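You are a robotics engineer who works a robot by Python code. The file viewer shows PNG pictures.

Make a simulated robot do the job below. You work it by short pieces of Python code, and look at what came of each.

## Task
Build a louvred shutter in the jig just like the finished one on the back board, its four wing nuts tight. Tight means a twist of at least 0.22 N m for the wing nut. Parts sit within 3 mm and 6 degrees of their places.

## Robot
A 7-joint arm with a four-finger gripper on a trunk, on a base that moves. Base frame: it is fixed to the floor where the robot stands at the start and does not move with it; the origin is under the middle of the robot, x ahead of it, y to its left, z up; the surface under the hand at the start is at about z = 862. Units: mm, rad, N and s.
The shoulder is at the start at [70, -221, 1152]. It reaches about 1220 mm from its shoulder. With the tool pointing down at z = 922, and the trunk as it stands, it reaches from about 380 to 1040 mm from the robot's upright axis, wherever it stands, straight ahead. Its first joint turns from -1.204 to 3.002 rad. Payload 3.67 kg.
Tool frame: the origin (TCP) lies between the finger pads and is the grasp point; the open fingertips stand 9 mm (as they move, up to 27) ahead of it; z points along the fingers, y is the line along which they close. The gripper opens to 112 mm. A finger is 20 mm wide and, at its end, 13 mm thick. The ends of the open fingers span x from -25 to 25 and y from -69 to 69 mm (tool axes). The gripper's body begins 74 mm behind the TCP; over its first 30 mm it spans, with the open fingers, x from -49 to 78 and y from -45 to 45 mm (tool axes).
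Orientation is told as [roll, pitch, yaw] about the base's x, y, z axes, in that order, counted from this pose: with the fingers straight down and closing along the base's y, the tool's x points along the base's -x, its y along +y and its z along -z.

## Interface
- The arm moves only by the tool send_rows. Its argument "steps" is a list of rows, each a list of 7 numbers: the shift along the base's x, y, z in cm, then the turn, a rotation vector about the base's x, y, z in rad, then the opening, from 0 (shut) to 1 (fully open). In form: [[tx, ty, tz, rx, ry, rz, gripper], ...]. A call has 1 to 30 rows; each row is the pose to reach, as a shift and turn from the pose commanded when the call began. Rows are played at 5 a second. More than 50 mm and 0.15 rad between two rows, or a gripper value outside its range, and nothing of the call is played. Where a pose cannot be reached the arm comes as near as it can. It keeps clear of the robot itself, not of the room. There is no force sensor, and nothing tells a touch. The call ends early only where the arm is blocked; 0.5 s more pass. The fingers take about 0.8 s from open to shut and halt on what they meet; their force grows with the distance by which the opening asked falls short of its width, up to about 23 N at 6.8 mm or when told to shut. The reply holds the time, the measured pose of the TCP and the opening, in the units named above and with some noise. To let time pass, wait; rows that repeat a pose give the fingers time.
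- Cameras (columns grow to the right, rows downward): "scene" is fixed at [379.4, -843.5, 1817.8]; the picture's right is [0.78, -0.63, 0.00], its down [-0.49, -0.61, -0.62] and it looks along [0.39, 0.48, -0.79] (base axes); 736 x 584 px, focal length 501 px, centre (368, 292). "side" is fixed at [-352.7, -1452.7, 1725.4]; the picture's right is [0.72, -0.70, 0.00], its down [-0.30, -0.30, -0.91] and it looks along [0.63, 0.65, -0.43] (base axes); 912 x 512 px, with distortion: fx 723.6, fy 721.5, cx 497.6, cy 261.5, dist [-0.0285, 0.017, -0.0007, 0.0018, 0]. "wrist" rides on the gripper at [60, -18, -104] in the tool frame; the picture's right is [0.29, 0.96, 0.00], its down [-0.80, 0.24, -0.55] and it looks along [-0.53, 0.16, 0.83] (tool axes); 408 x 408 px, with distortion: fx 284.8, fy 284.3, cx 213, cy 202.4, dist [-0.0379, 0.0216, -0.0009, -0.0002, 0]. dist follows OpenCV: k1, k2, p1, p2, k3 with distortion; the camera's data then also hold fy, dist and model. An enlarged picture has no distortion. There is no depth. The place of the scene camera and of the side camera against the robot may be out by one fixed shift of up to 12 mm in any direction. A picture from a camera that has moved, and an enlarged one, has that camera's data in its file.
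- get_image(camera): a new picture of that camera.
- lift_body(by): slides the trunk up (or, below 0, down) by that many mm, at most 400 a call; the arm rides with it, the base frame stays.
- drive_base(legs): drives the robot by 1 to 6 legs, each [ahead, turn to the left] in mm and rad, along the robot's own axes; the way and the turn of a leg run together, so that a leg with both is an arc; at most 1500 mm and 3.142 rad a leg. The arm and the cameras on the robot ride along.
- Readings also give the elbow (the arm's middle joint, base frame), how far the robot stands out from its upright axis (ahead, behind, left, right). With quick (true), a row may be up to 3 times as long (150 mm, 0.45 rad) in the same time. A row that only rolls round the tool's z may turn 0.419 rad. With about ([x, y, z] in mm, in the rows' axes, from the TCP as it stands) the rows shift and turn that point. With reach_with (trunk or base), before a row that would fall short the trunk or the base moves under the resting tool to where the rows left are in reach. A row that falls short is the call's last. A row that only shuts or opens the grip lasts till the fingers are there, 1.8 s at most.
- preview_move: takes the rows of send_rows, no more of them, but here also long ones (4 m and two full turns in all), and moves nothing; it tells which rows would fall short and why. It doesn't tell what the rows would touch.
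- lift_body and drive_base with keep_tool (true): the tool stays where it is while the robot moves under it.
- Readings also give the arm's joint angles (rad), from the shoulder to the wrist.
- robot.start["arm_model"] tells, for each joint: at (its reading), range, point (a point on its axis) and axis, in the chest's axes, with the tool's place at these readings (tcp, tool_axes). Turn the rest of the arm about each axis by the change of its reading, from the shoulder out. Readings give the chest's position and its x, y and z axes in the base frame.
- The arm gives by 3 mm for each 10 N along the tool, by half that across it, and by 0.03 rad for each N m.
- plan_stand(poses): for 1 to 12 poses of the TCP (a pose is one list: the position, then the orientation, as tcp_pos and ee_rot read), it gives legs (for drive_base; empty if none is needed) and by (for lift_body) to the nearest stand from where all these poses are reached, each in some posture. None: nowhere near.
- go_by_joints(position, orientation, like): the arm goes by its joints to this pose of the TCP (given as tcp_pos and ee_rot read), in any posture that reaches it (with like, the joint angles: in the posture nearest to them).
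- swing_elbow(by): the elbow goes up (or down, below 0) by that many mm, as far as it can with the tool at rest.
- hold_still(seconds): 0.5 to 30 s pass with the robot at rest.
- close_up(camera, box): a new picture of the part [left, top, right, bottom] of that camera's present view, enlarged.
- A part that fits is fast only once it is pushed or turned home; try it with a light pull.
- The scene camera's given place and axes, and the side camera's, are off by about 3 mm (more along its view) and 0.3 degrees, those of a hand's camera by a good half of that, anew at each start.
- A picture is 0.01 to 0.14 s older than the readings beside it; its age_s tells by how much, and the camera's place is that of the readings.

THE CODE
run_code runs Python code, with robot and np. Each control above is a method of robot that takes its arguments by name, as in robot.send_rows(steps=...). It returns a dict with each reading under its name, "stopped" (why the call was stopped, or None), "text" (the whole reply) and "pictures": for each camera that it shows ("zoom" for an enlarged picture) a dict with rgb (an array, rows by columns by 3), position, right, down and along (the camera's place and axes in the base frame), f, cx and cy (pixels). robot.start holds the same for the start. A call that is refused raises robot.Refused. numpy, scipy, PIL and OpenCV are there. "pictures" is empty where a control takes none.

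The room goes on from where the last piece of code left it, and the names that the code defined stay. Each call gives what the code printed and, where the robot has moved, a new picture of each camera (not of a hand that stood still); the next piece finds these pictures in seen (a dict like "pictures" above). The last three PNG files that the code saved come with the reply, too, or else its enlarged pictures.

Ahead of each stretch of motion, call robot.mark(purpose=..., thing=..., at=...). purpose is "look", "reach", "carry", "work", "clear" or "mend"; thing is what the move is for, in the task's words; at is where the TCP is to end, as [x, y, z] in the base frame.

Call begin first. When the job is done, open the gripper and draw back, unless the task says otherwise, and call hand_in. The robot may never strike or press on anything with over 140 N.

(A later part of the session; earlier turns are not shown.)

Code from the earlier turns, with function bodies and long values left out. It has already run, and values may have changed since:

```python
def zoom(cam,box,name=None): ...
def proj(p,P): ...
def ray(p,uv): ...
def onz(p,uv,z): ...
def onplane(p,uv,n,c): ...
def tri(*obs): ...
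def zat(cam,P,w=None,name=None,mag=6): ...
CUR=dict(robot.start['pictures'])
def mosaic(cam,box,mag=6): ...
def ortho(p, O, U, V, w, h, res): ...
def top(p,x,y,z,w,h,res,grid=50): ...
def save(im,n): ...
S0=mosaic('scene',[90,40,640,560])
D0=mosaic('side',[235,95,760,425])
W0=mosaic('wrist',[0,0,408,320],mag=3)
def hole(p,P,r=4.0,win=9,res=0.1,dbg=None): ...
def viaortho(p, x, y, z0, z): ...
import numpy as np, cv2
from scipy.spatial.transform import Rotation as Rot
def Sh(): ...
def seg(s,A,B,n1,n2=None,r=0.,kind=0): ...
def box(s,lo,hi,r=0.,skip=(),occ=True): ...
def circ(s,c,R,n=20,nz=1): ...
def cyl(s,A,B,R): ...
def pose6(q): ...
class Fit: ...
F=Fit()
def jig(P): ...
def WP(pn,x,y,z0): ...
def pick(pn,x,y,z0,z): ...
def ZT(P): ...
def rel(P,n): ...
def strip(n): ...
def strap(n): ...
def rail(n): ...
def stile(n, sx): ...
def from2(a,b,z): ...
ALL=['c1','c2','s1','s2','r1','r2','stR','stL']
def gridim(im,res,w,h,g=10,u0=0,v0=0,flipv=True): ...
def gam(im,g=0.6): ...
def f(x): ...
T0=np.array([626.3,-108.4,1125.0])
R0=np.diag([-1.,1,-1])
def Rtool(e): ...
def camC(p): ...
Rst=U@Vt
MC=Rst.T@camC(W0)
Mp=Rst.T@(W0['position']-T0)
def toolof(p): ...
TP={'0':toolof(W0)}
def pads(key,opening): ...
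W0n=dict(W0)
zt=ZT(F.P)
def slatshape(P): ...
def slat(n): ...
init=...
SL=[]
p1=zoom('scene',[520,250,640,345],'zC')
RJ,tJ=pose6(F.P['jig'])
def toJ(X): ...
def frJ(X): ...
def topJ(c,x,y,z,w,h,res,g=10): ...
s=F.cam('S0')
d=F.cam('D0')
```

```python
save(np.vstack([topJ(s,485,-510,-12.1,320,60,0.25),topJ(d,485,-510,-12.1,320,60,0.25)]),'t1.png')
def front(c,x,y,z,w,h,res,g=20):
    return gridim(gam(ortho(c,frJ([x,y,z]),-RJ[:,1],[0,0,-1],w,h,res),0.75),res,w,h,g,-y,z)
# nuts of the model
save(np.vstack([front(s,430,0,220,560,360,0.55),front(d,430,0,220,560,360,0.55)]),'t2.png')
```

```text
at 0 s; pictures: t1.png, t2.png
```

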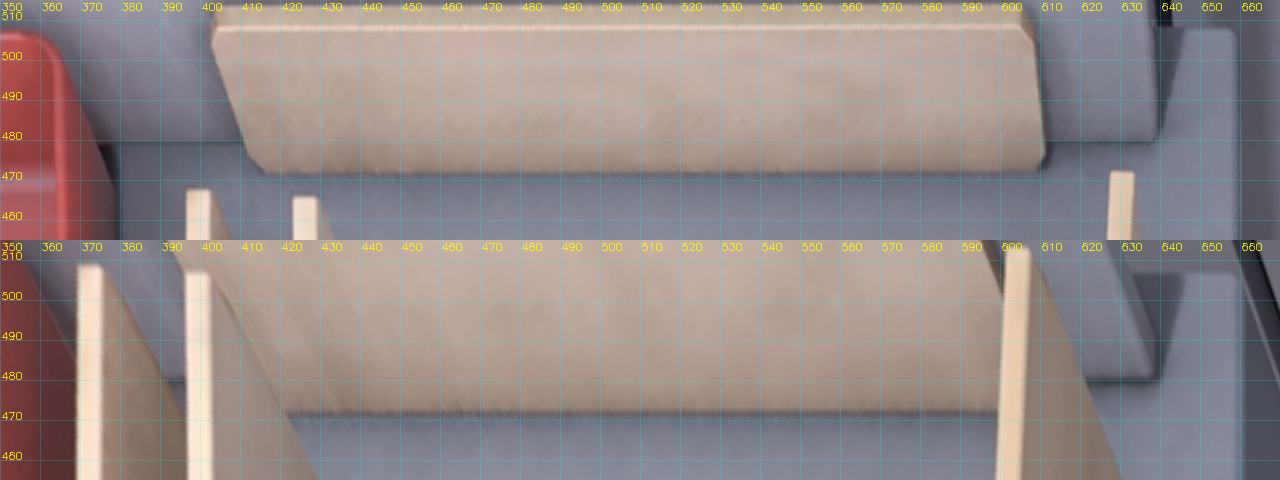

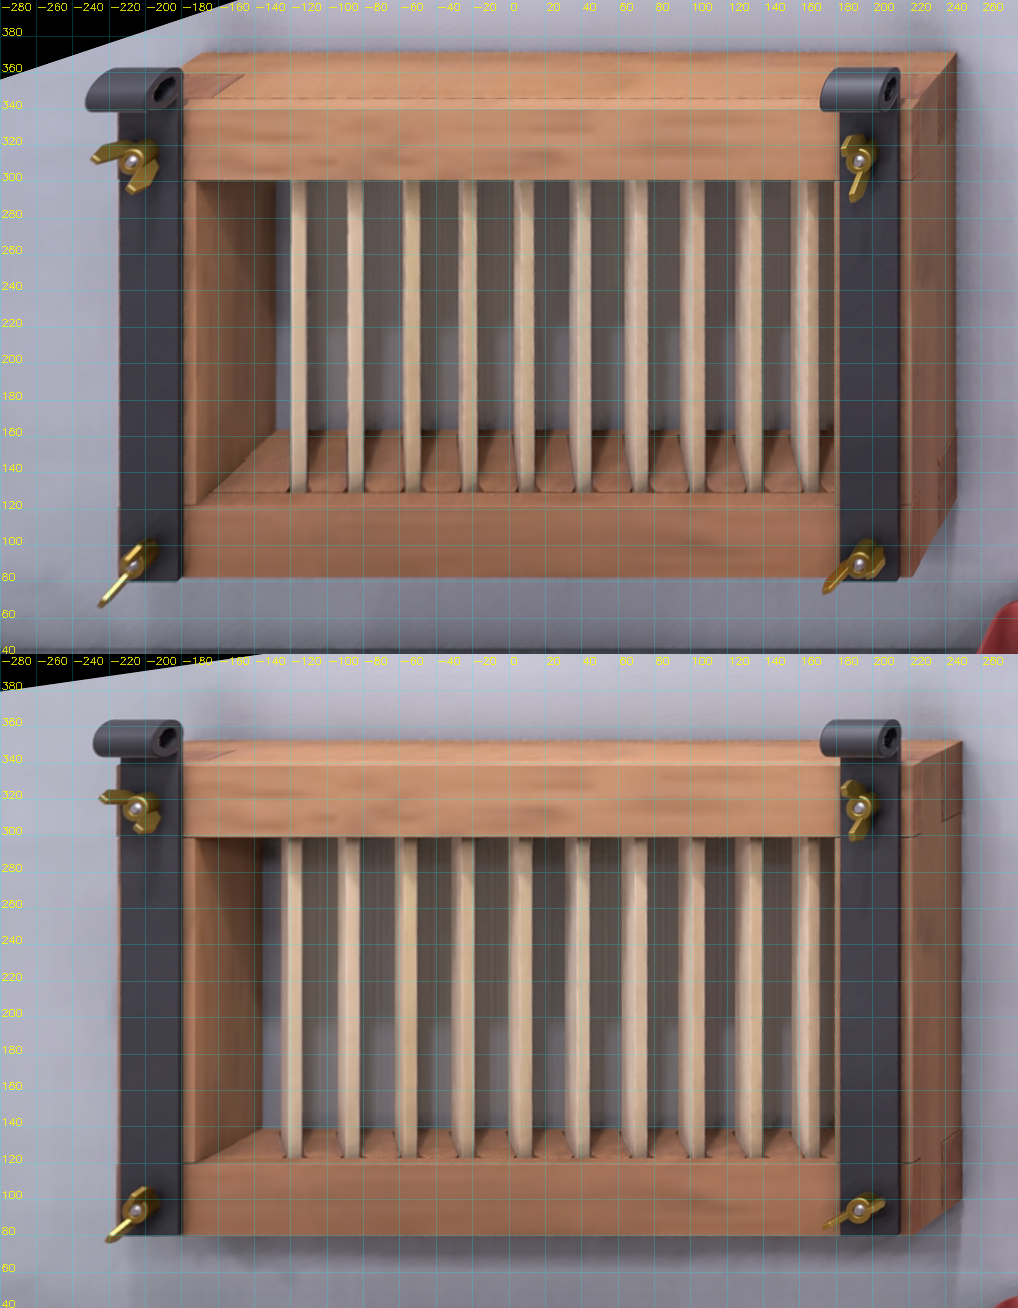

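```python
NI={'n1':(615,-632),'n2':(651,-503),'n3':(892,-716)}
zt=ZT(F.P)
NUT={}
for k,(x,y) in NI.items(): NUT[k]=onz(s,proj(s,[x,y,zt+40])[0],zt+8)
NUT['n4']=onz(s,proj(S0,[1040,-263,855])[0],zt+8)
ims=[];ims2=[]
for k,X in NUT.items():
    print(k,X)
    ims.append(gridim(gam(ortho(s,X,[0,-1,0],[-1,0,0],50,50,0.15)),0.15,50,50,5,0,0))
    ims2.append(gridim(gam(ortho(d,X,[0,-1,0],[-1,0,0],50,50,0.15)),0.15,50,50,5,0,0))
v=[]
for c in(s,d):
  for k,a in(('n1',-80),('n3',-125)):
    a=np.radians(a);X=NUT[k]
    v.append(gridim(gam(ortho(c,X,[np.cos(a),np.sin(a),0],[0,0,-1],50,50,0.15)),0.15,50,50,5,0,8))
save(np.vstack([np.hstack(ims),np.hstack(ims2),np.hstack(v)]),'t1.png')
```

```text
n1 [ 623.06 -624.61  857.26]
n2 [ 660.32 -491.13  857.26]
n3 [ 909.7  -711.54  857.26]
n4 [1034.38 -268.04  857.26]
at 0 s; pictures: t1.png
```

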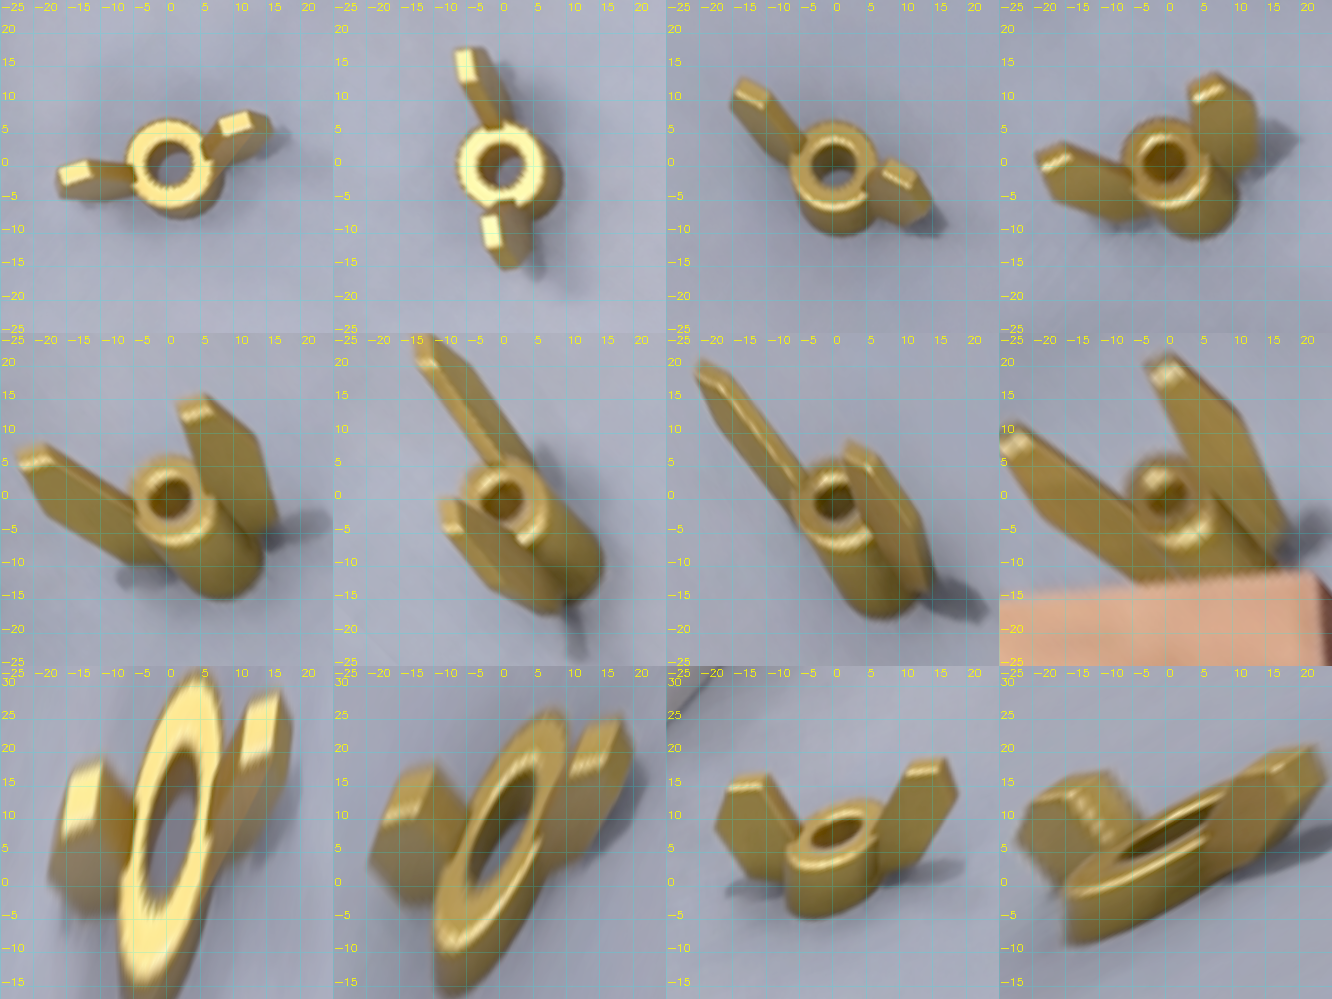

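```python
def nutshape(P):
    R,h,rb,T,r1,z1,r2,z2,r3,z3,r4=P['nutdim'];s=Sh()   # wings along y
    for a in np.radians([-55,-35,-15,15,35,55,125,145,165,195,215,235]):
        e=np.array([np.cos(a),np.sin(a),0]);t=np.array([-e[1],e[0],0])*0.3;seg(s,R*e+[0,0,h]-t,R*e+[0,0,h]+t,[0,0,1],e)
    circ(s,[0,0,h],rb,n=14);cyl(s,np.array([0,0,1.]),np.array([0,0,h-1]),R)
    s['box'].append((np.array([-5,-5,0]),np.array([5,5,h-0.3])))
    for k in(-1,1):
        pr=[(R,z1),(r1,z1),(r2,z2),(r3,z3),(r4,z3),(R,h)]
        s['box'].append((np.array([-T/2,min(k*9,k*16),5]),np.array([T/2,max(k*9,k*16),z3-1])))
        for i in range(1,5):
            a=np.array(pr[i]);b=np.array(pr[i+1]);d=(b-a)/np.linalg.norm(b-a);n=[0,k*d[1],-d[0]]
            for j in(-1,1): seg(s,[j*T/2,k*a[0],a[1]],[j*T/2,k*b[0],b[1]],[j,0,0],n)
    return s
F.P['nutdim']=np.array([6.5,7.8,3.3,3,11,1.5,17.8,9.5,16,17,11.]);F.prior['nutdim']=(F.P['nutdim'].copy(),[.3,.5,.3,.3,1,1,1,1,1,1,1])
NN=[]
for k,a in(('n1',18),('n2',-79),('n3',-40),('n4',25)):
    F.P[k]=np.array([*NUT[k][:2],0,a,0,0]);F.objs[k]=(lambda k:lambda P:(nutshape(P),rel(P,k)))(k);NN.append(k)
F.solve([(p,o) for p in('S0','D0') for o in NN],[(n,[0,1,3]) for n in NN],wins=(1.5,1,.7),step=1.5,occ=ALL,verbose=False)
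F.solve([(p,o) for p in('S0','D0') for o in NN],[(n,[0,1,3]) for n in NN]+['nutdim'],wins=(1,.7,.5),step=1.5,occ=ALL)
save(np.vstack([np.hstack([cv2.resize(F.draw(p,[n],scale=3,pad=12,step=1),(280,250)) for n in NN]) for p in('S0','D0')]),'t1.png')
yJ=np.radians(F.P['jig'][3])
def eul(R): return Rot.from_matrix(R@R0.T).as_euler('xyz')
def Rz(a): return Rot.from_euler('z',a,degrees=True).as_matrix()
def Rx(a): return Rot.from_euler('x',a,degrees=True).as_matrix()
def Ry(a): return Rot.from_euler('y',a,degrees=True).as_matrix()
def P6(p,R): return [float(v) for v in list(p)+list(eul(R))]
poses=[P6([1091,-709,900],Rz(2)@R0),P6(frJ([440,-560,38]),RJ@Ry(-20)@Rz(-90)@R0),P6([950,422,900],Rz(2)@R0),P6([833,490,895],Rz(10)@R0),
 P6(frJ([-110,0,40]),RJ@Rz(-90)@R0),P6(frJ([-110,-198,90]),RJ@R0),P6(frJ([-110,198,90]),RJ@R0),P6(frJ([0,-170,50]),RJ@Rx(45)@R0),P6(frJ([0,120,50]),RJ@Rx(45)@R0),
 P6([533,308,900],Rz(94)@R0),P6([1072,-61,890],Rz(-85)@R0),P6([623,-625,885],Rz(-72)@R0)]
print(robot.plan_stand(poses=poses))
```

```text
n1 [ 623.57 -624.85    0.     16.6     0.      0.  ] +- [0.08 0.09 0.36]
n2 [ 660.49 -491.28    0.    -80.64    0.      0.  ] +- [0.11 0.1  0.31]
n3 [ 909.94 -711.67    0.    -39.85    0.      0.  ] +- [0.14 0.1  0.49]
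n4 [1035.44 -267.64    0.     24.08    0.      0.  ] +- [0.13 0.13 0.64]
nutdim [ 6.38  7.63  3.31  2.85 10.81  1.63 16.72 10.55 15.13 16.53  9.7 ] +- [0.06 0.11 0.07 0.09 0.58 0.83 0.17 0.33 0.23 0.13 0.15]
S0/n1 n93 0.16; S0/n2 n90 0.20; S0/n3 n56 0.25; S0/n4 n81 0.24; D0/n1 n75 0.15; D0/n2 n80 0.14; D0/n3 n69 0.30; D0/n4 n78 0.24
{'stopped': None, 'text': 'legs: [[300.0, 0.0], [0.0, 0.524]]\nby: -400.0', 'legs': [[300.0, 0.0], [0.0, 0.524]], 'by': -400.0, 'pictures': {}}
at 0 s; pictures: scene, wrist, side, t1.png
```

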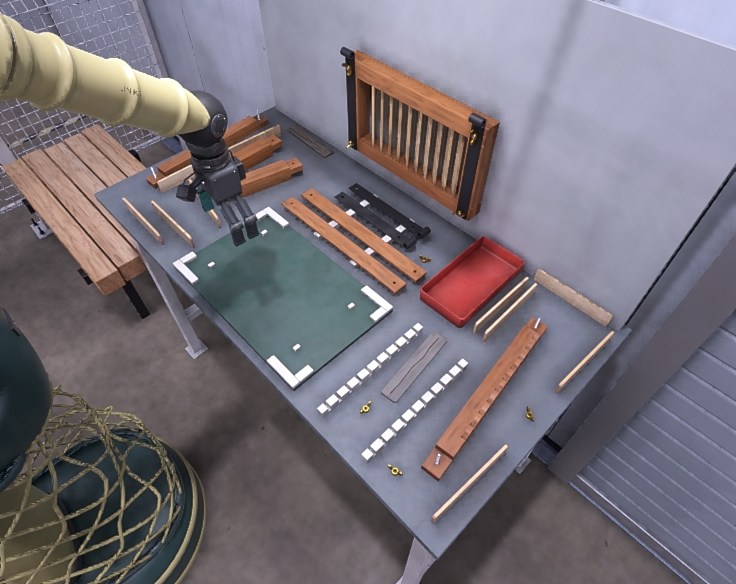

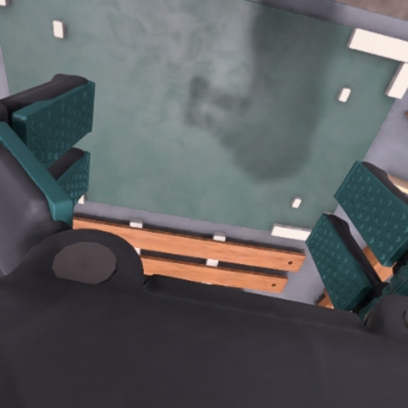

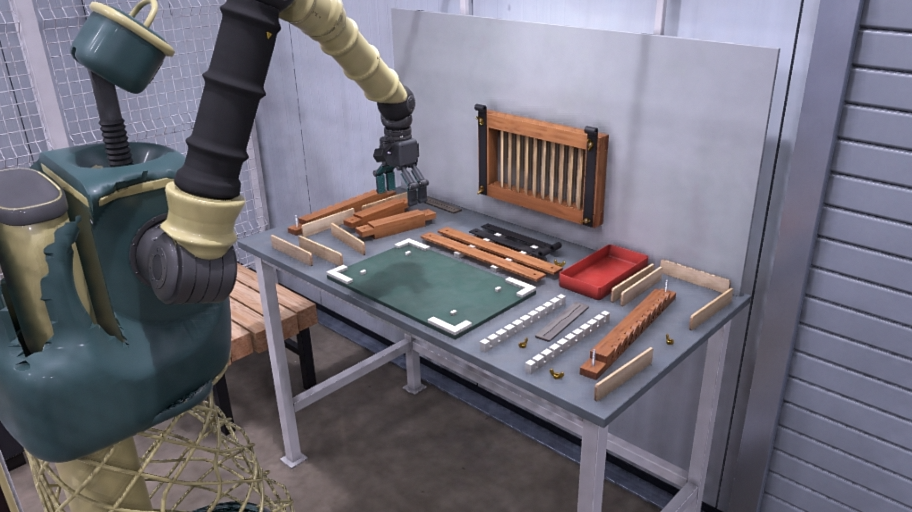

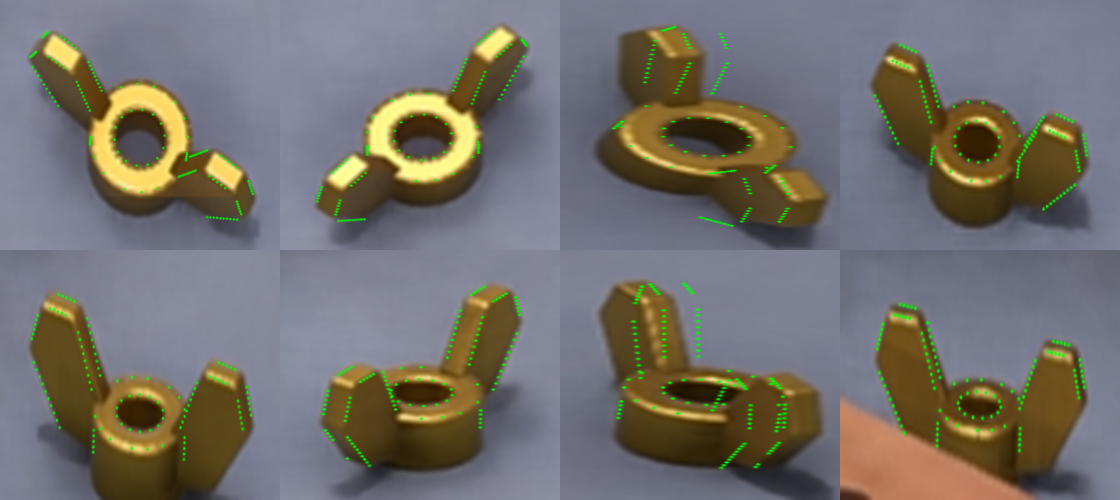

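```python
AM=robot.start['arm_model'];AP=np.array(AM['point']);AA=np.array(AM['axis']);AA/=np.linalg.norm(AA,axis=1)[:,None];AQ=np.array(AM['at']);AR=np.array(AM['range'])
ATR=np.array(AM['tool_axes']).T;U,_,Vt=np.linalg.svd(ATR);ATR=U@Vt
def fk(q,allp=False):
    R=np.eye(3);t=np.zeros(3);pts=[]
    for i in range(7):
        pts.append(R@AP[i]+t)
        Ri=Rot.from_rotvec(AA[i]*(q[i]-AQ[i])).as_matrix();t=t+R@(AP[i]-Ri@AP[i]);R=R@Ri
    if allp: return np.array(pts)
    return R@np.array(AM['tcp'])+t,R@ATR
for q4 in(0.035,0.3,0.6,2.3,2.513):
    q=AQ.copy();q[3]=q4;p=fk(q,True);print(q4,np.linalg.norm(p[5]-p[1]))
def prev(path,sh=(0,0,0),turn=0.):
    rows=[];Rb=Rz(-turn)
    for p,R in path:
        p=Rb@(np.array(p)-sh);R=Rb@R
        rows.append([*((p-T0)/10),*Rot.from_matrix(R@R0.T).as_rotvec(),0.5])
    return robot.preview_move(steps=[[float(v) for v in r] for r in rows])['text']
PS=[(np.array(p[:3]),Rtool(p[3:])) for p in poses]
nm=['A','C','F','stL','nearstile','nutNR','nutNL','slotR','slotL','J','s2','n1']
for dx in(150,190):
    print('dx',dx)
    for n,(p,R) in zip(nm,PS):
        mid=(p+T0+[dx,0,0])/2;mid[2]=1000
        print('  ',n,prev([(p+[0,0,60],R),(p,R)],(dx,0,0))[:230])
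```

```text
0.035 1001.1911184979244
0.3 999.7816121466881
0.6 977.0823948034679
2.3 476.6745780831897
2.513 380.6330411266804
dx 150
   A every row is in reach
   C every row is in reach
   F would fall short: row 1, 2 (row 1: joint 2 at its end (1 is at the shoulder); short by 5.0 mm and 0.0 rad; no clear posture reaches the last pose from here; it does with the base 100.0 mm ahead and 0.0 to the left; it does with th
   stL would fall short: row 1, 2 (row 1: joint 2 at its end (1 is at the shoulder); short by 13.0 mm and 0.0 rad; no clear posture reaches the last pose from here; it does with the base 100.0 mm ahead and 0.0 to the left; it does with t
   nearstile every row is in reach
   nutNR every row is in reach
   nutNL every row is in reach
   slotR every row is in reach
   slotL every row is in reach
   J every row is in reach
   s2 every row is in reach
   n1 every row is in reach
dx 190
   A every row is in reach
   C every row is in reach
   F every row is in reach
   stL would fall short: row 2 (row 2: joint 2 at its end (1 is at the shoulder); short by 20.0 mm and 0.0 rad; no clear posture reaches the last pose from here; it does with the base 100.0 mm ahead and 0.0 to the left; it does with the 
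   nearstile would fall short: row 1, 2 (row 1: joint 4 at its end (1 is at the shoulder); short by 43.0 mm and 0.227 rad; the last pose is in reach with the trunk moved by 150.0 mm; with reach_with the robot looks for a place from which the r
   nutNR would fall short: row 1, 2 (row 1: joint 1, 4 at its end (1 is at the shoulder); short by 28.0 mm and 0.0 rad; the last pose is in reach with the trunk moved by -150.0 mm; with reach_with the robot looks for a place from which the
   nutNL every row is in reach
   slotR every row is in reach
   slotL every row is in reach
   J every row is in reach
   s2 every row is in reach
   n1 every row is in reach
at 0 s; pictures: scene, wrist, side
```

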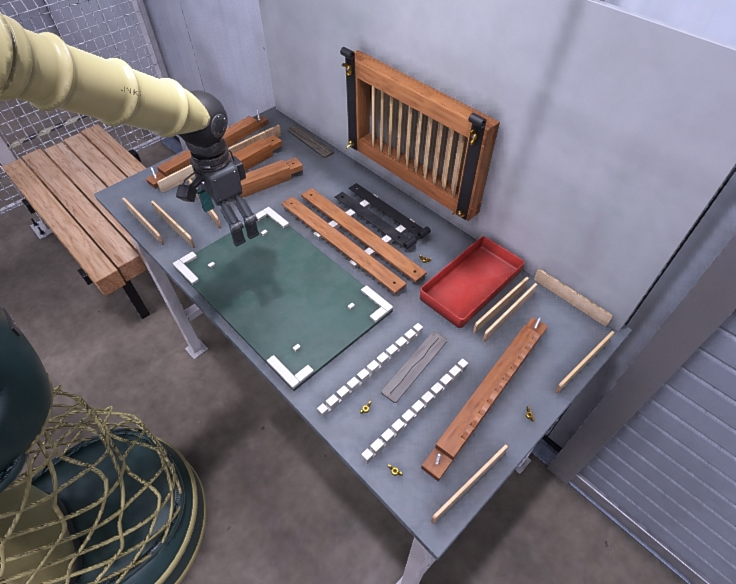

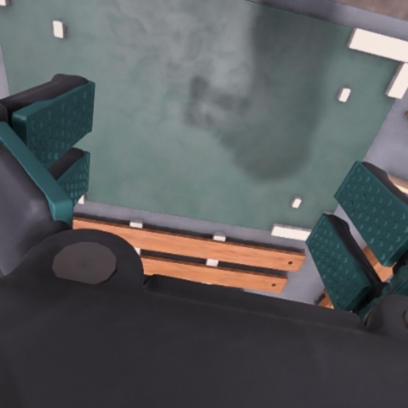

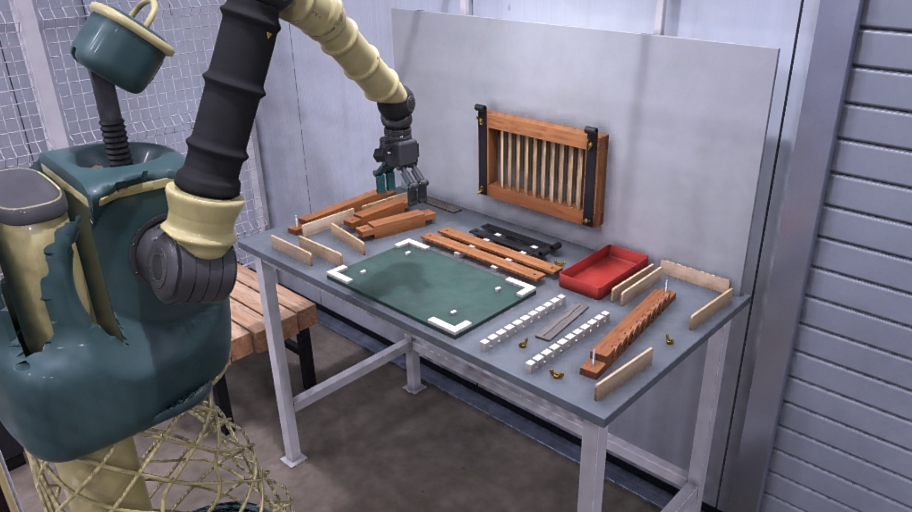

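```python
tests={'A':([1051,-707,900],Rz(2)@Ry(-10)@R0),'C':(frJ([450,-513,25]),RJ@Ry(-65)@Rz(-90)@R0),'C2':(frJ([450,-513,25]),RJ@Ry(-65)@Rz(90)@R0),'F':([950,422,900],Rz(2)@R0),'stL':([833,490,890],Rz(10)@R0),
'near':(frJ([-110,0,40]),RJ@Rz(-90)@R0),'NR+':(frJ([-110,-198,90]),RJ@Rz(90)@R0),'NR-':(frJ([-110,-198,90]),RJ@Rz(-90)@R0),'slotR':(frJ([0,-170,50]),RJ@Rx(45)@R0),'slotL':(frJ([0,120,50]),RJ@Rx(45)@R0),
'J':([533,308,900],Rz(-86)@R0),'G':([725,416,900],Rz(4)@R0),'s2':([1072,-61,890],Rz(-85)@R0),'n1':([623,-625,885],Rz(-72)@R0),'stR':([886,-625,890],Rz(12)@R0),'E':([1069,-520,900],Rz(5)@R0)}
for sh,tn in(((72,0,0),17),((60,0,0),22)):
    print(sh,tn)
    for n,(p,R) in tests.items():
        p=np.array(p,float);print('  ',n,prev([(p+[0,0,80],R),(p,R)],sh,tn)[:200])
```

```text
(72, 0, 0) 17
   A every row is in reach
   C every row is in reach
   C2 every row is in reach
   F every row is in reach
   stL every row is in reach
   near every row is in reach
   NR+ every row is in reach
   NR- every row is in reach
   slotR every row is in reach
   slotL every row is in reach
   J every row is in reach
   G every row is in reach
   s2 every row is in reach
   n1 every row is in reach
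   stR every row is in reach
   E every row is in reach
(60, 0, 0) 22
   A every row is in reach
   C every row is in reach
   C2 every row is in reach
   F every row is in reach
   stL every row is in reach
   near every row is in reach
   NR+ every row is in reach
   NR- every row is in reach
   slotR every row is in reach
   slotL every row is in reach
   J every row is in reach
   G every row is in reach
   s2 every row is in reach
   n1 every row is in reach
   stR every row is in reach
   E every row is in reach
at 0 s; pictures: scene, wrist, side
```

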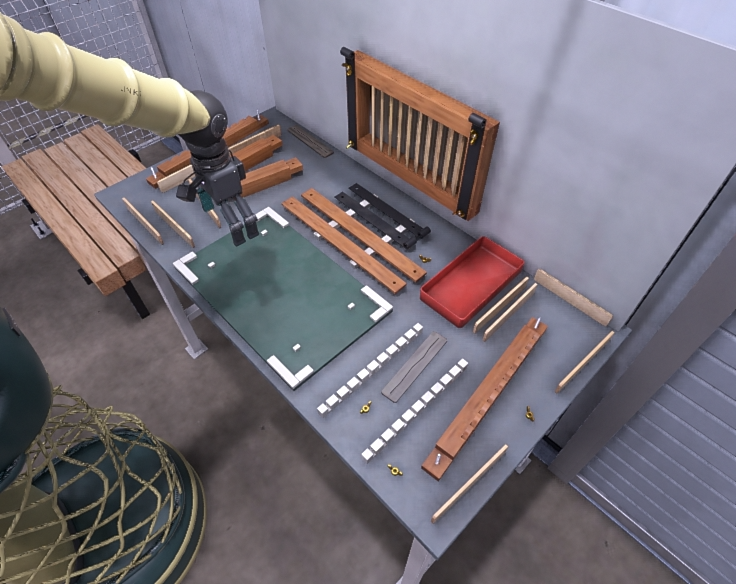

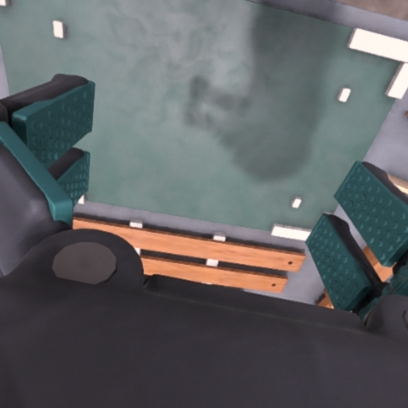

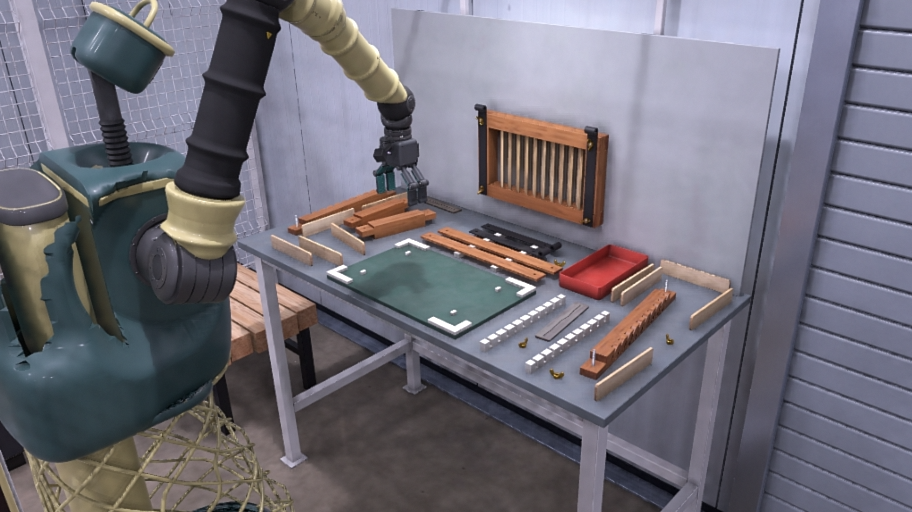

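```python
src2=r'''
class St: pass
ST=St(); ST.n=0; ST.log=[]
def readpose(r):
    ST.r=r; ST.rp=np.array(r['tcp_pos'],float); ST.rR=Rtool(r['ee_rot']); ST.open=r['opening']; ST.q=np.array(r['joint angles'])
    w=r['pictures'].get('wrist') or robot.get_image(camera='wrist')['pictures']['wrist']
    ST.w=w; ST.R,ST.p=toolof(w); ST.n+=1; TP[str(ST.n)]=(ST.R,ST.p); ST.key=str(ST.n)
    ST.log.append((ST.n,ST.rp,ST.rR,ST.p,ST.R,getattr(ST,'cp',None),getattr(ST,'cR',None),ST.open,ST.q))
def rv(R): return Rot.from_matrix(R).as_rotvec()
def rm(v): return Rot.from_rotvec(v).as_matrix()
def lerp(a,b,t): return (a[0]+(b[0]-a[0])*t, rm(rv(b[1]@a[1].T)*t)@a[1], a[2]+(b[2]-a[2])*t)
def plen(a,b,rot=0.14): return max(np.linalg.norm(b[0]-a[0])/47.,np.linalg.norm(rv(b[1]@a[1].T))/rot)
def W(p,R=None,g=None,v=1.,b=0.5): return dict(p=np.array(p,float),R=R,g=g,v=v,b=b)
def path(wps,acc=0.33,rot=0.14,start=None):
    """wps: poses to command; v = speed cap (share of full) on the way to it; b = share of the shorter leg rounded at it"""
    N=[start or (ST.cp,ST.cR,ST.g)]
    for w in wps: N.append((w['p'],N[-1][1] if w['R'] is None else w['R'],N[-1][2] if w['g'] is None else w['g']))
    Ls=[max(plen(N[i],N[i+1],rot),1e-6) for i in range(len(wps))]
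    D=[np.linalg.norm(N[i+1][0]-N[i][0])+1e-6 for i in range(len(wps))]
    pts=[N[0]];vs=[wps[0]['v']];t0=0
    for i,w in enumerate(wps):
        if i<len(wps)-1:
            d=w['b']*min(D[i],D[i+1]);ta=min(d/D[i],1-t0);tb=min(d/D[i+1],0.9)
        else: ta=tb=0
        n=int(Ls[i]*20)+3
        for t in np.linspace(t0,1-ta,n)[1:]: pts.append(lerp(N[i],N[i+1],t));vs.append(w['v'])
        if ta>0:
            A=lerp(N[i],N[i+1],1-ta);B=lerp(N[i+1],N[i+2],tb)
            for t in np.linspace(0,1,30)[1:]:
                pts.append(lerp(lerp(A,N[i+1],t),lerp(N[i+1],B,t),t));vs.append(w['v']*(1-t)+wps[i+1]['v']*t)
        t0=tb
    ds=np.array([max(plen(pts[i],pts[i+1],rot),1e-7) for i in range(len(pts)-1)]);v=np.array(vs,float);v[0]=v[-1]=0.02
    for i in range(len(ds)): v[i+1]=min(v[i+1],np.sqrt(v[i]**2+2*acc*ds[i]))
    for i in range(len(ds))[::-1]: v[i]=min(v[i],np.sqrt(v[i+1]**2+2*acc*ds[i]))
    T=np.concatenate([[0],np.cumsum(2*ds/(v[:-1]+v[1:]))]);n=int(np.ceil(T[-1]-1e-6));out=[]
    for t in np.linspace(0,T[-1],n+1)[1:]:
        i=min(np.searchsorted(T,t)-1,len(ds)-1);out.append(lerp(pts[i],pts[i+1],min(1,(t-T[i])/(T[i+1]-T[i]))))
    return out
def rowsof(P): return [[float(x) for x in (*((p-ST.cp)/10),*rv(R@ST.cR.T),min(1,max(0,g/112.)))] for p,R,g in P]
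def play(P,quiet=False,check=True,**kw):
    k=int(np.ceil(len(P)/30));n=int(np.ceil(len(P)/k))
    for i in range(0,len(P),n):
        Q=P[i:i+n];rows=rowsof(Q)
        if check:
            t=robot.preview_move(steps=rows)['text']
            if 'every row' not in t: print('PREVIEW',t); raise RuntimeError('preview')
        r=robot.send_rows(steps=rows,**kw)
        ST.cp,ST.cR,ST.g=Q[-1]; readpose(r)
        if r['stopped']: print('STOPPED',r['text']); raise RuntimeError('stopped')
    if not quiet: status(len(P))
    return r
def status(n=''):
    print('#%d t=%.1f rows %s tool'%(ST.n,ST.r['time_s'],n),ST.p,'err',ST.p-ST.cp,'rot(deg)',np.degrees(rv(ST.R@ST.cR.T)),'read-cam',ST.rp-ST.p,'open',ST.open,'q',ST.q)
def go(*wps,**kw):
    a={k:kw.pop(k) for k in('acc','rot') if k in kw}
    return play(path(list(wps),**a),**kw)
def grip(g): return [(ST.cp,ST.cR,g)]
def mark(purpose,thing,at): robot.mark(purpose=purpose,thing=thing,at=[round(float(x),1) for x in at])
def snap(cam,X,mag=6,name=None):
    base=ST.w if cam=='wrist' else CUR[cam]
    uv=proj(base,X)[0];H,Wd=base['rgb'].shape[:2];hw=Wd/mag/2;hh=H/mag/2
    l=min(max(uv[0]-hw,0),Wd-2*hw);t=min(max(uv[1]-hh,0),H-2*hh)
    p=dict(zoom(cam,[int(l),int(t),int(l+2*hw),int(t+2*hh)]));p['cam']=cam
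    name=name or '%s%d_%d'%({'scene':'S','side':'D','wrist':'W'}[cam],ST.n,len(F.pics));F.pics[name]=p;return name
def wsnap(mag=3,box=(0,0,408,290)):
    p=mosaic('wrist',list(box),mag=mag);p['cam']='wrist';n='W%d'%ST.n;F.pics[n]=p;return n
'''
open('movelib.py','w').write(src2);exec(src2)
zt=ZT(F.P)
Rs,ts=rel(F.P,'stL')
hov=np.array([ts[0],ts[1],zt+36+26+45])
mark('reach','left stile',hov-[0,0,70])
r=robot.drive_base(legs=[[70,0.29]])
print(r['text'])
readpose(r);ST.cp,ST.cR,ST.g=ST.p.copy(),ST.R.copy(),112.
status()
Rg=Rz(F.P['stL'][3]+90)@R0
go(W(hov+[0,0,50],Rg,60,b=0.9),W(hov))
```

```text
time_s: 1.8
tcp_pos: [701.3, 82.4, 1126.3]
ee_rot: [0.0, 0.001, 0.287]
opening: 112.0
joint angles: [2.824, 0.066, 0.284, 2.007, -0.197, -0.857, 0.382]
elbow: [395.3, -151.4, 1633.8]
trunk travel left (down, up): [-600.0, 240.0]
robot x, y, heading: [71.4, 5.3, 0.286]
stands out: [693.0, 280.0, 300.0, 319.0]
chest position: [69.9, 8.5, 1151.2]
chest axes: [[0.9593, 0.2823, 0.0002], [-0.2823, 0.9593, 0.0004], [-0.0001, -0.0005, 1.0]]
#1 t=1.8 rows  tool [ 700.44   82.38 1124.62] err [0. 0. 0.] rot(deg) [0. 0. 0.] read-cam [0.86 0.02 1.68] open 112.0 q [ 2.82  0.07  0.28  2.01 -0.2  -0.86  0.38]
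#2 t=5.3 rows 14 tool [831.63 493.56 958.55] err [-1.42  3.31  2.29] rot(deg) [-0.36  0.17  0.08] read-cam [ 2.57 -0.96  0.25] open 59.7 q [ 2.02 -0.3   0.63  0.93 -0.48 -1.17  0.87]
at 5 s; pictures: scene, wrist, side
```

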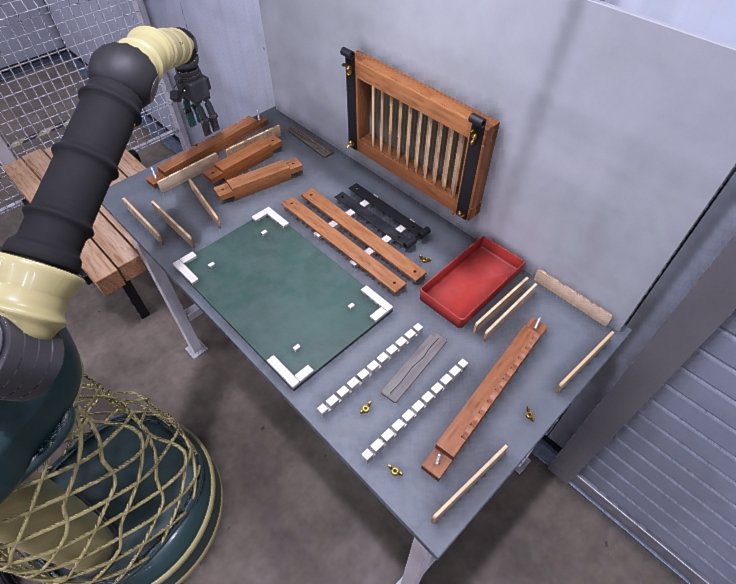

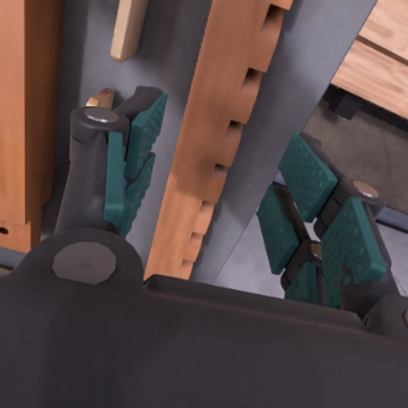

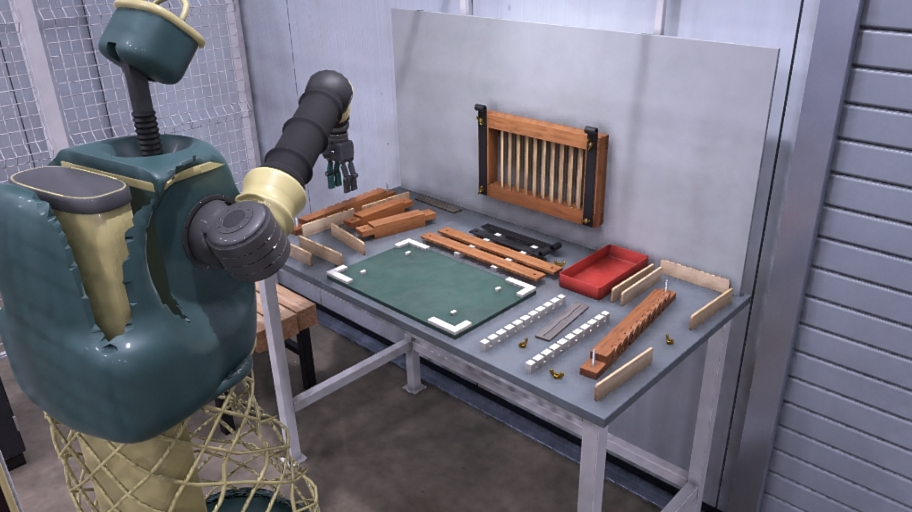

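```python
print(ST.r['text'])
print('reply',ST.w['position'],ST.w['age_s'])
w=robot.get_image(camera='wrist')['pictures']['wrist'];print('now',w['position'],w['age_s'],toolof(w)[1]); print('seen',seen['wrist']['position'])
print(np.degrees(rv(ST.rR@ST.R.T)))
def fkw(r):
    p,R=fk(np.array(r['joint angles']));C=np.array(r['chest axes']).T;return np.array(r['chest position'])+C@p,C@R
p,R=fkw(ST.r);print('fk',p,np.degrees(rv(R@ST.R.T)))
n=wsnap(3)
S2=mosaic('scene',[130,90,310,235]);S2['cam']='scene';F.pics['S2']=S2
D2=mosaic('side',[265,150,440,270]);D2['cam']='side';F.pics['D2']=D2
F.objs['pad2']=pads('2',ST.open)
save(F.draw(n,['stL','slF','slG','r2'],occ=ALL+SL,maxw=1000),'t1.png')
```

```text
time_s: 5.3
tcp_pos: [834.2, 492.6, 958.8]
ee_rot: [-0.007, 0.002, 0.169]
opening: 59.7
joint angles: [2.021, -0.298, 0.63, 0.925, -0.485, -1.173, 0.867]
elbow: [583.8, 113.8, 1337.8]
joints allow a turn about the tool's z of: [1.222, -4.014]
trunk travel left (down, up): [-600.0, 240.0]
robot x, y, heading: [71.2, 5.3, 0.286]
stands out: [935.0, 280.0, 314.0, 305.0]
chest position: [70.3, 10.1, 1151.6]
chest axes: [[0.9594, 0.2822, -0.0005], [-0.2822, 0.9594, 0.0], [0.0004, 0.0002, 1.0]]
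reply [ 777.5  465.8 1061.5] 0.03
now [ 777.5  465.8 1061.5] 0.03 [831.63 493.56 958.55]
seen [ 777.5  465.8 1061.5]
[-0.05 -0.12  0.1 ]
fk [833.77 493.23 958.93] [ 0.1  -0.15  0.08]
at 5 s; pictures: t1.png
```

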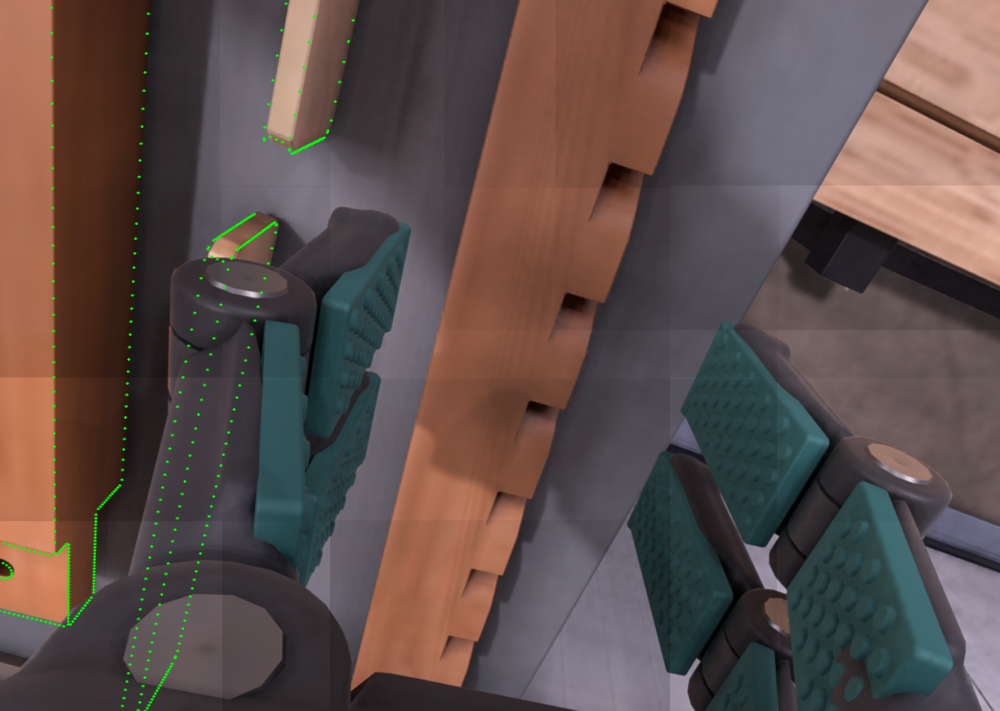

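```python
src3=r'''
MP0=np.array([60,-18,-104.])
def toolof(p):
    R=camC(p)@MC.T; return R,np.array(p['position'])-R@MP0
def tool(key,P=None):
    P=P or F.P; R,t=TP[key]; c=P['T'+key]; return rm(np.radians(c[3:]))@R,t+c[:3]
def addstop(key,rp,rR,w):
    R,p=toolof(w); TP[key]=(rm(0.5*rv(R@rR.T))@rR,0.35*p+0.65*rp); F.P['T'+key]=np.zeros(6); F.prior['T'+key]=(np.zeros(6),[.7,.7,.7,.07,.07,.07]); return R,p
def cam_(s,name,P=None):
    P=P or s.P; p=s.pics[name]; k=p['cam']; c=P['cam_'+k]
    if k=='wrist':
        R,t=tool(p['key'],P); o=t+R@(MP0+c[:3]); C=R@rm(np.radians(c[3:]))@MC
    else:
        C=CAM0[k][0]; o=CAM0[k][1]+c[:3]+P['shift']; C=rm(np.radians(c[3:6]))@C
    q=dict(p); q.update(position=o,right=C[:,0],down=C[:,1],along=C[:,2]); return q
Fit.cam=cam_
def readpose(r):
    ST.r=r; ST.rp=np.array(r['tcp_pos'],float); ST.rR=Rtool(r['ee_rot']); ST.open=r['opening']; ST.q=np.array(r['joint angles'])
    w=r['pictures'].get('wrist') or robot.get_image(camera='wrist')['pictures']['wrist']
    ST.w=w; ST.n+=1; ST.key=str(ST.n); ST.wR,ST.wp=addstop(ST.key,ST.rp,ST.rR,w); ST.R,ST.p=TP[ST.key]
    ST.log.append(dict(n=ST.n,rp=ST.rp,rR=ST.rR,wp=ST.wp,wR=ST.wR,cp=ST.cp,cR=ST.cR,open=ST.open,q=ST.q,fk=fkw(r),t=r['time_s']))
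def status(n=''):
    print('#%d t=%.1f rows %s tool'%(ST.n,ST.r['time_s'],n),ST.p,'err',ST.p-ST.cp,'rot',np.degrees(rv(ST.R@ST.cR.T)),'open',ST.open,'q',ST.q)
def snap(cam,X,mag=6,name=None):
    base=ST.w if cam=='wrist' else CUR[cam]
    uv=proj(base,X)[0];H,Wd=base['rgb'].shape[:2];hw=Wd/mag/2;hh=H/mag/2
    l=min(max(uv[0]-hw,0),Wd-2*hw);t=min(max(uv[1]-hh,0),H-2*hh)
    p=dict(zoom(cam,[int(l),int(t),int(l+2*hw),int(t+2*hh)]));p['cam']=cam;p['key']=ST.key
    name=name or '%s%d_%d'%({'scene':'S','side':'D','wrist':'W'}[cam],ST.n,len(F.pics));F.pics[name]=p;return name
def area(cam,X,pad=6,mag=6):
    uv=proj(CUR[cam],np.array(X));H,Wd=CUR[cam]['rgb'].shape[:2]
    l,t=np.maximum(uv.min(0)-pad,0).astype(int);r,b=np.minimum(uv.max(0)+pad,[Wd,H]).astype(int)
    r=max(r,l+int(Wd/mag));b=max(b,t+int(H/mag))
    p=mosaic(cam,[l,t,r,b],mag);p['cam']=cam;n='%s%d_%d'%({'scene':'S','side':'D'}[cam],ST.n,len(F.pics));F.pics[n]=p;return n
def wmask(p,key,opening):
    """hide what the gripper covers"""
    H,Wd=p['rgb'].shape[:2];m=np.ones((H,Wd),np.uint8);R,t=tool(key);F.pics['_']=p;c=F.cam('_');k=p['f']/284.8
    body=np.array([(-20,300),(18,262),(45,236),(75,226),(110,230),(135,246),(146,272),(160,272),(300,297),(360,312),(375,296),(430,285),(430,430),(-20,430)],float)
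    body=np.array([proj(p,sum(ray(W00,u)[i]*a for i,a in((0,0),(1,50.)))@camC(W00)@camC(p).T+p['position'])[0] for u in body])
    cv2.fillPoly(m,[body.astype(np.int32)],0);tz=tipz(opening);o=opening/2
    for sx in(-1,1):
        for sy in(-1,1):
            for ring in([(o,tz),(o+13.5,tz),(o+17,tz-58),(o,tz-47)],[(o-1,tz-50),(o+17,tz-48),(o+17,tz-62),(34,-72),(15,-66)]):
                X=np.array([[sx*x,sy*y,z] for x in(4,26.5) for y,z in ring])@R.T+t
                X=X[(X-c['position'])@c['along']>5]
                cv2.fillConvexPoly(m,cv2.convexHull(proj(c,X).clip(-5000,5000).astype(np.int32)),0)
    return cv2.erode(m,np.ones((int(2*k)*2+1,)*2,np.uint8))
def wsnap(mag=3,box=(0,0,408,290)):
    p=mosaic('wrist',list(box),mag=mag);p['cam']='wrist';p['key']=ST.key;n='W%d'%ST.n
    q=dict(p);F.pics[n+'n']=q
    p['mask']=wmask(p,ST.key,ST.open);F.pics[n]=p;return n
def tipz(o): return 27-55.7+np.sqrt(55.7**2-((o-30)/2)**2)
def pads(key):
    def f(P):
        xa,xb,dy,th,_,ln=P['paddim'];s=Sh();o,tz=P['g'+key]
        for sx in(-1,1):
            for sy in(-1,1):
                box(s,[sx*xa,sy*(o/2+dy),tz-ln],[sx*xb,sy*(o/2+dy+th),tz],0.4,skip=['-+'[sy>0]+'y','-z'])
                a,b=[sx*xa,sy*(o/2+2),tz-ln-15],[sx*xb,sy*(o/2+13),tz-1];s['box'].append((np.minimum(a,b),np.maximum(a,b)))
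        return s,tool(key,P)
    return f
def stileshape(P,sx):
    L,W_,H,Lb,z1,hs,sr,sh,hx=P['stiledim'];s=Sh();y0,pt,dp,ml=P['slotdim']
    box(s,[-W_/2,-Lb/2,0],[W_/2,Lb/2,H],skip=[('-y','-x'),('-y','+x'),('+y','-x'),('+y','+x'),('-y','-z'),('+y','-z'),('+z','-+'[sx>0]+'x')])
    for k in(-1,1):
        box(s,[-W_/2,k*Lb/2,0],[W_/2,k*L/2,z1],skip=['-+'[k<0]+'y']); cyl(s,np.array([hx*sx,k*hs/2,z1+1]),np.array([hx*sx,k*hs/2,sh-1]),sr)
        for j in(-1,1): seg(s,[j*W_/2,k*Lb/2,z1],[j*W_/2,k*Lb/2,H],[j,0,0],[0,k,0])
    for i in range(10):
        y=y0+pt*i
        seg(s,[sx*(W_/2-dp),y,H],[sx*W_/2,y,H],[0,0,1])
        seg(s,[sx*(W_/2-dp),y,H],[sx*(W_/2-dp),y+6,H],[0,0,1])
        seg(s,[sx*W_/2,y-pt+ml if i else -Lb/2,H],[sx*W_/2,y,H],[0,0,1],[sx,0,0])
    return s
def stile(n,sx): return lambda P:(stileshape(P,sx),rel(P,n))
'''
open('lib3.py','w').write(src3)
CAM0={'scene':(camC(S0),np.array(S0['position'])),'side':(camC(D0),np.array(D0['position']))}
W00=robot.start['pictures']['wrist']
mount=Mp+MC@F.P['cam_wrist'][:3]; mrot=MC@F.P['cam_wrist'][3:]
exec(src3)
F.P['cam_wrist']=np.concatenate([mount-MP0,mrot]);F.prior['cam_wrist']=(np.zeros(6),[2,2,2,.2,.2,.2])
addstop('0',np.array(robot.start['tcp_pos']),Rst,W00);F.P['T0'][:3]=T0-TP['0'][1]
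addstop('2',ST.rp,ST.rR,ST.w);ST.R,ST.p=TP['2'];ST.log=[]
W0['key']='0';W0n['key']='0';F.P.pop('n_W0',None)
F.pics['W2']['key']='2';F.pics['W2n']=dict(F.pics['W2']);F.pics['W2']['mask']=wmask(F.pics['W2'],'2',ST.open)
F.P['g0']=np.array([112,9.]);F.prior['g0']=(np.array([112,9.]),[.2,.3]);F.objs['pad0']=pads('0')
F.P['g2']=np.array([ST.open,tipz(ST.open)]);F.objs['pad2']=pads('2');F.prior['g2']=(F.P['g2'].copy(),[.3,3])
F.P['slotdim']=np.array([-135.5,32,10,17.])
F.objs['stR']=stile('stR',1);F.objs['stL']=stile('stL',-1)
F.solve([('W2n','pad2')],['g2'],wins=(2,1,.5),step=2)
F.solve([('S0','stR'),('S2','stL')],[('slotdim',[0,1,2])],wins=(1.5,1,.6),step=2)
LEFT=['stL','slF','slG','r2','r1','slH','slI','slJ']
F.solve([(p,o) for p in('S2','D2') for o in LEFT],[(o,[0,1,3]) for o in LEFT],wins=(1.5,1,.6),occ=ALL+SL)
F.solve([('W2',o) for o in LEFT[:4]],['T2'],wins=(3,2,1,.6),step=2,occ=ALL+SL)
im=F.draw('W2',LEFT[:4]+['pad2'],occ=ALL+SL,maxw=1000,boxp=(0,0,1224,870));m=cv2.resize(F.pics['W2']['mask'],im.shape[1::-1]);im[...,2]=np.where(m>0,im[...,2],np.minimum(255,im[...,2].astype(int)+40))
save(im,'t1.png')
```

```text
g2 [60.22 24.9 ] +- [0.11 0.33]
W2n/pad2 n160 0.16
slotdim [-134.9    32.     10.49   17.  ] +- [0.1  0.02 0.08]
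S0/stR n566 0.06; S2/stL n525 0.07
stL [833.05 490.32   0.   -80.52   0.     0.  ] +- [0.04 0.05 0.02]
slF [949.89 421.87   0.   -87.39   0.     0.  ] +- [0.11 0.08 0.07]
slG [725.32 415.85   0.   -85.49   0.     0.  ] +- [0.09 0.07 0.07]
r2 [879.88 362.39   0.   -83.73   0.     0.  ] +- [0.05 0.05 0.03]
r1 [866.19 252.52   0.   -97.12   0.     0.  ] +- [0.05 0.04 0.03]
slH [695.56 266.63   0.    -4.88   0.     0.  ] +- [0.05 0.22 0.03]
slI [590.12 246.32   0.     5.09   0.     0.  ] +- [0.04 0.19 0.04]
slJ [532.74 309.2    0.     4.23   0.     0.  ] +- [0.05 0.28 0.06]
S2/stL n282 0.06; S2/slF n109 0.14; S2/slG n145 0.13; S2/r2 n290 0.08; S2/r1 n299 0.07; S2/slH n152 0.04; S2/slI n109 0.05; S2/slJ n84 0.09; D2/stL n223 0.09; D2/slF n99 0.15; D2/slG n134 0.23; D2/r2 n244 0.07; D2/r1 n300 0.10; D2/slH n152 0.11; D2/slI n141 0.12; D2/slJ n90 0.13
T2 [-1.1   0.29 -0.26  0.04 -0.04  0.06] +- [0.12 0.11 0.15 0.06 0.05 0.03]
W2/stL n90 0.10; W2/slF n17 0.41; W2/slG n42 0.17; W2/r2 n132 0.11
at 5 s; pictures: t1.png
```

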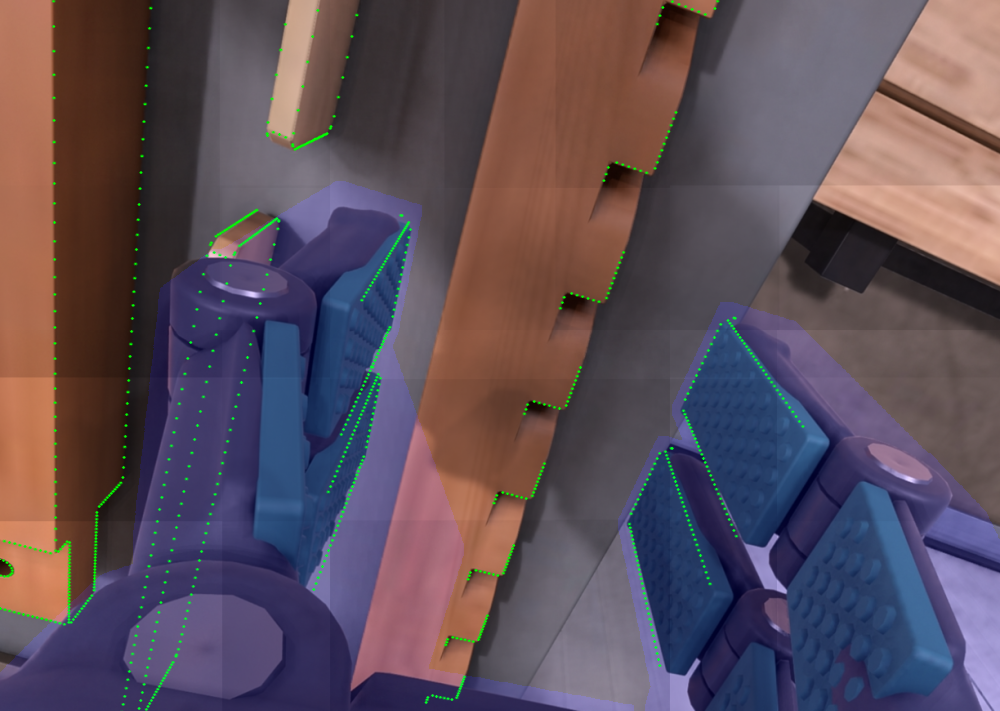

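```python
src=open('fitlib.py').read().replace("if min(abs(f1),abs(f2))<0.04: continue","if min(abs(f1),abs(f2))<0.04 and max(f1,f2)<0.3: continue")
open('fitlib.py','w').write(src);ns={'PROJ':proj};exec(src,ns);Fit.samples=ns['Fit'].samples
src3=src3.replace("(34,-72),(15,-66)","(36,-72),(21,-66)");exec(src3)
def seterr():
    R,t=tool(ST.key);ST.ep=t-ST.cp;ST.eR=R@ST.cR.T;print('err',ST.ep,np.degrees(rv(ST.eR)))
def A(p,R=None,g=None,**k): return W(np.array(p)-ST.ep,None if R is None else ST.eR.T@R,g,**k)
def mul(a,b): return a[0]@b[0],a[0]@b[1]+a[1]
def inv(a): return a[0].T,-a[0].T@a[1]
def JT(x,y,z,yaw=0,R=None): return mul(pose6(F.P['jig']),(Rz(yaw) if R is None else R,np.array([x,y,z],float)))
UP=np.array([0,0,1.])
seterr()
Rs,ts=rel(F.P,'stL');Rg=Rz(F.P['stL'][3]+90)@R0;pg=ts+UP*(10+26.8)
mark('reach','left stile',pg)
P=path([A(pg+UP*40,Rg,57,v=.5),A(pg,Rg,57,v=.4)]);P.append((P[-1][0],P[-1][1],0))
play(P)
G=mul(inv((Rg,pg)),(Rs,ts))
Rt,pt=mul(JT(-110,0,0,180),inv(G))
mark('carry','left stile',pt)
Rm=rm(rv(Rt@Rg.T)*0.1)@Rg
go(A(pg+UP*110,Rg,v=.7,b=.45),W(pt+UP*110+[15,0,0],Rt,b=.7),W(pt+UP*17,Rt,v=.6))
```

```text
err [-0.24  2.74  1.71] [-0.35  0.07  0.19]
#3 t=7.3 rows 6 tool [834.41 485.67 883.88] err [ 1.12 -1.91 -0.47] rot [ 0.07  0.18 -0.01] open 39.7 q [ 1.95 -0.3   0.58  0.95 -0.49 -1.07  0.87]
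#4 t=12.7 rows 22 tool [ 586.84 -124.09  914.19] err [-0.62 -2.74 -0.97] rot [0.12 0.   0.11] open 39.7 q [ 2.69  0.09 -0.1   2.49 -0.19 -0.19  1.82]
at 13 s; pictures: scene, wrist, side
```

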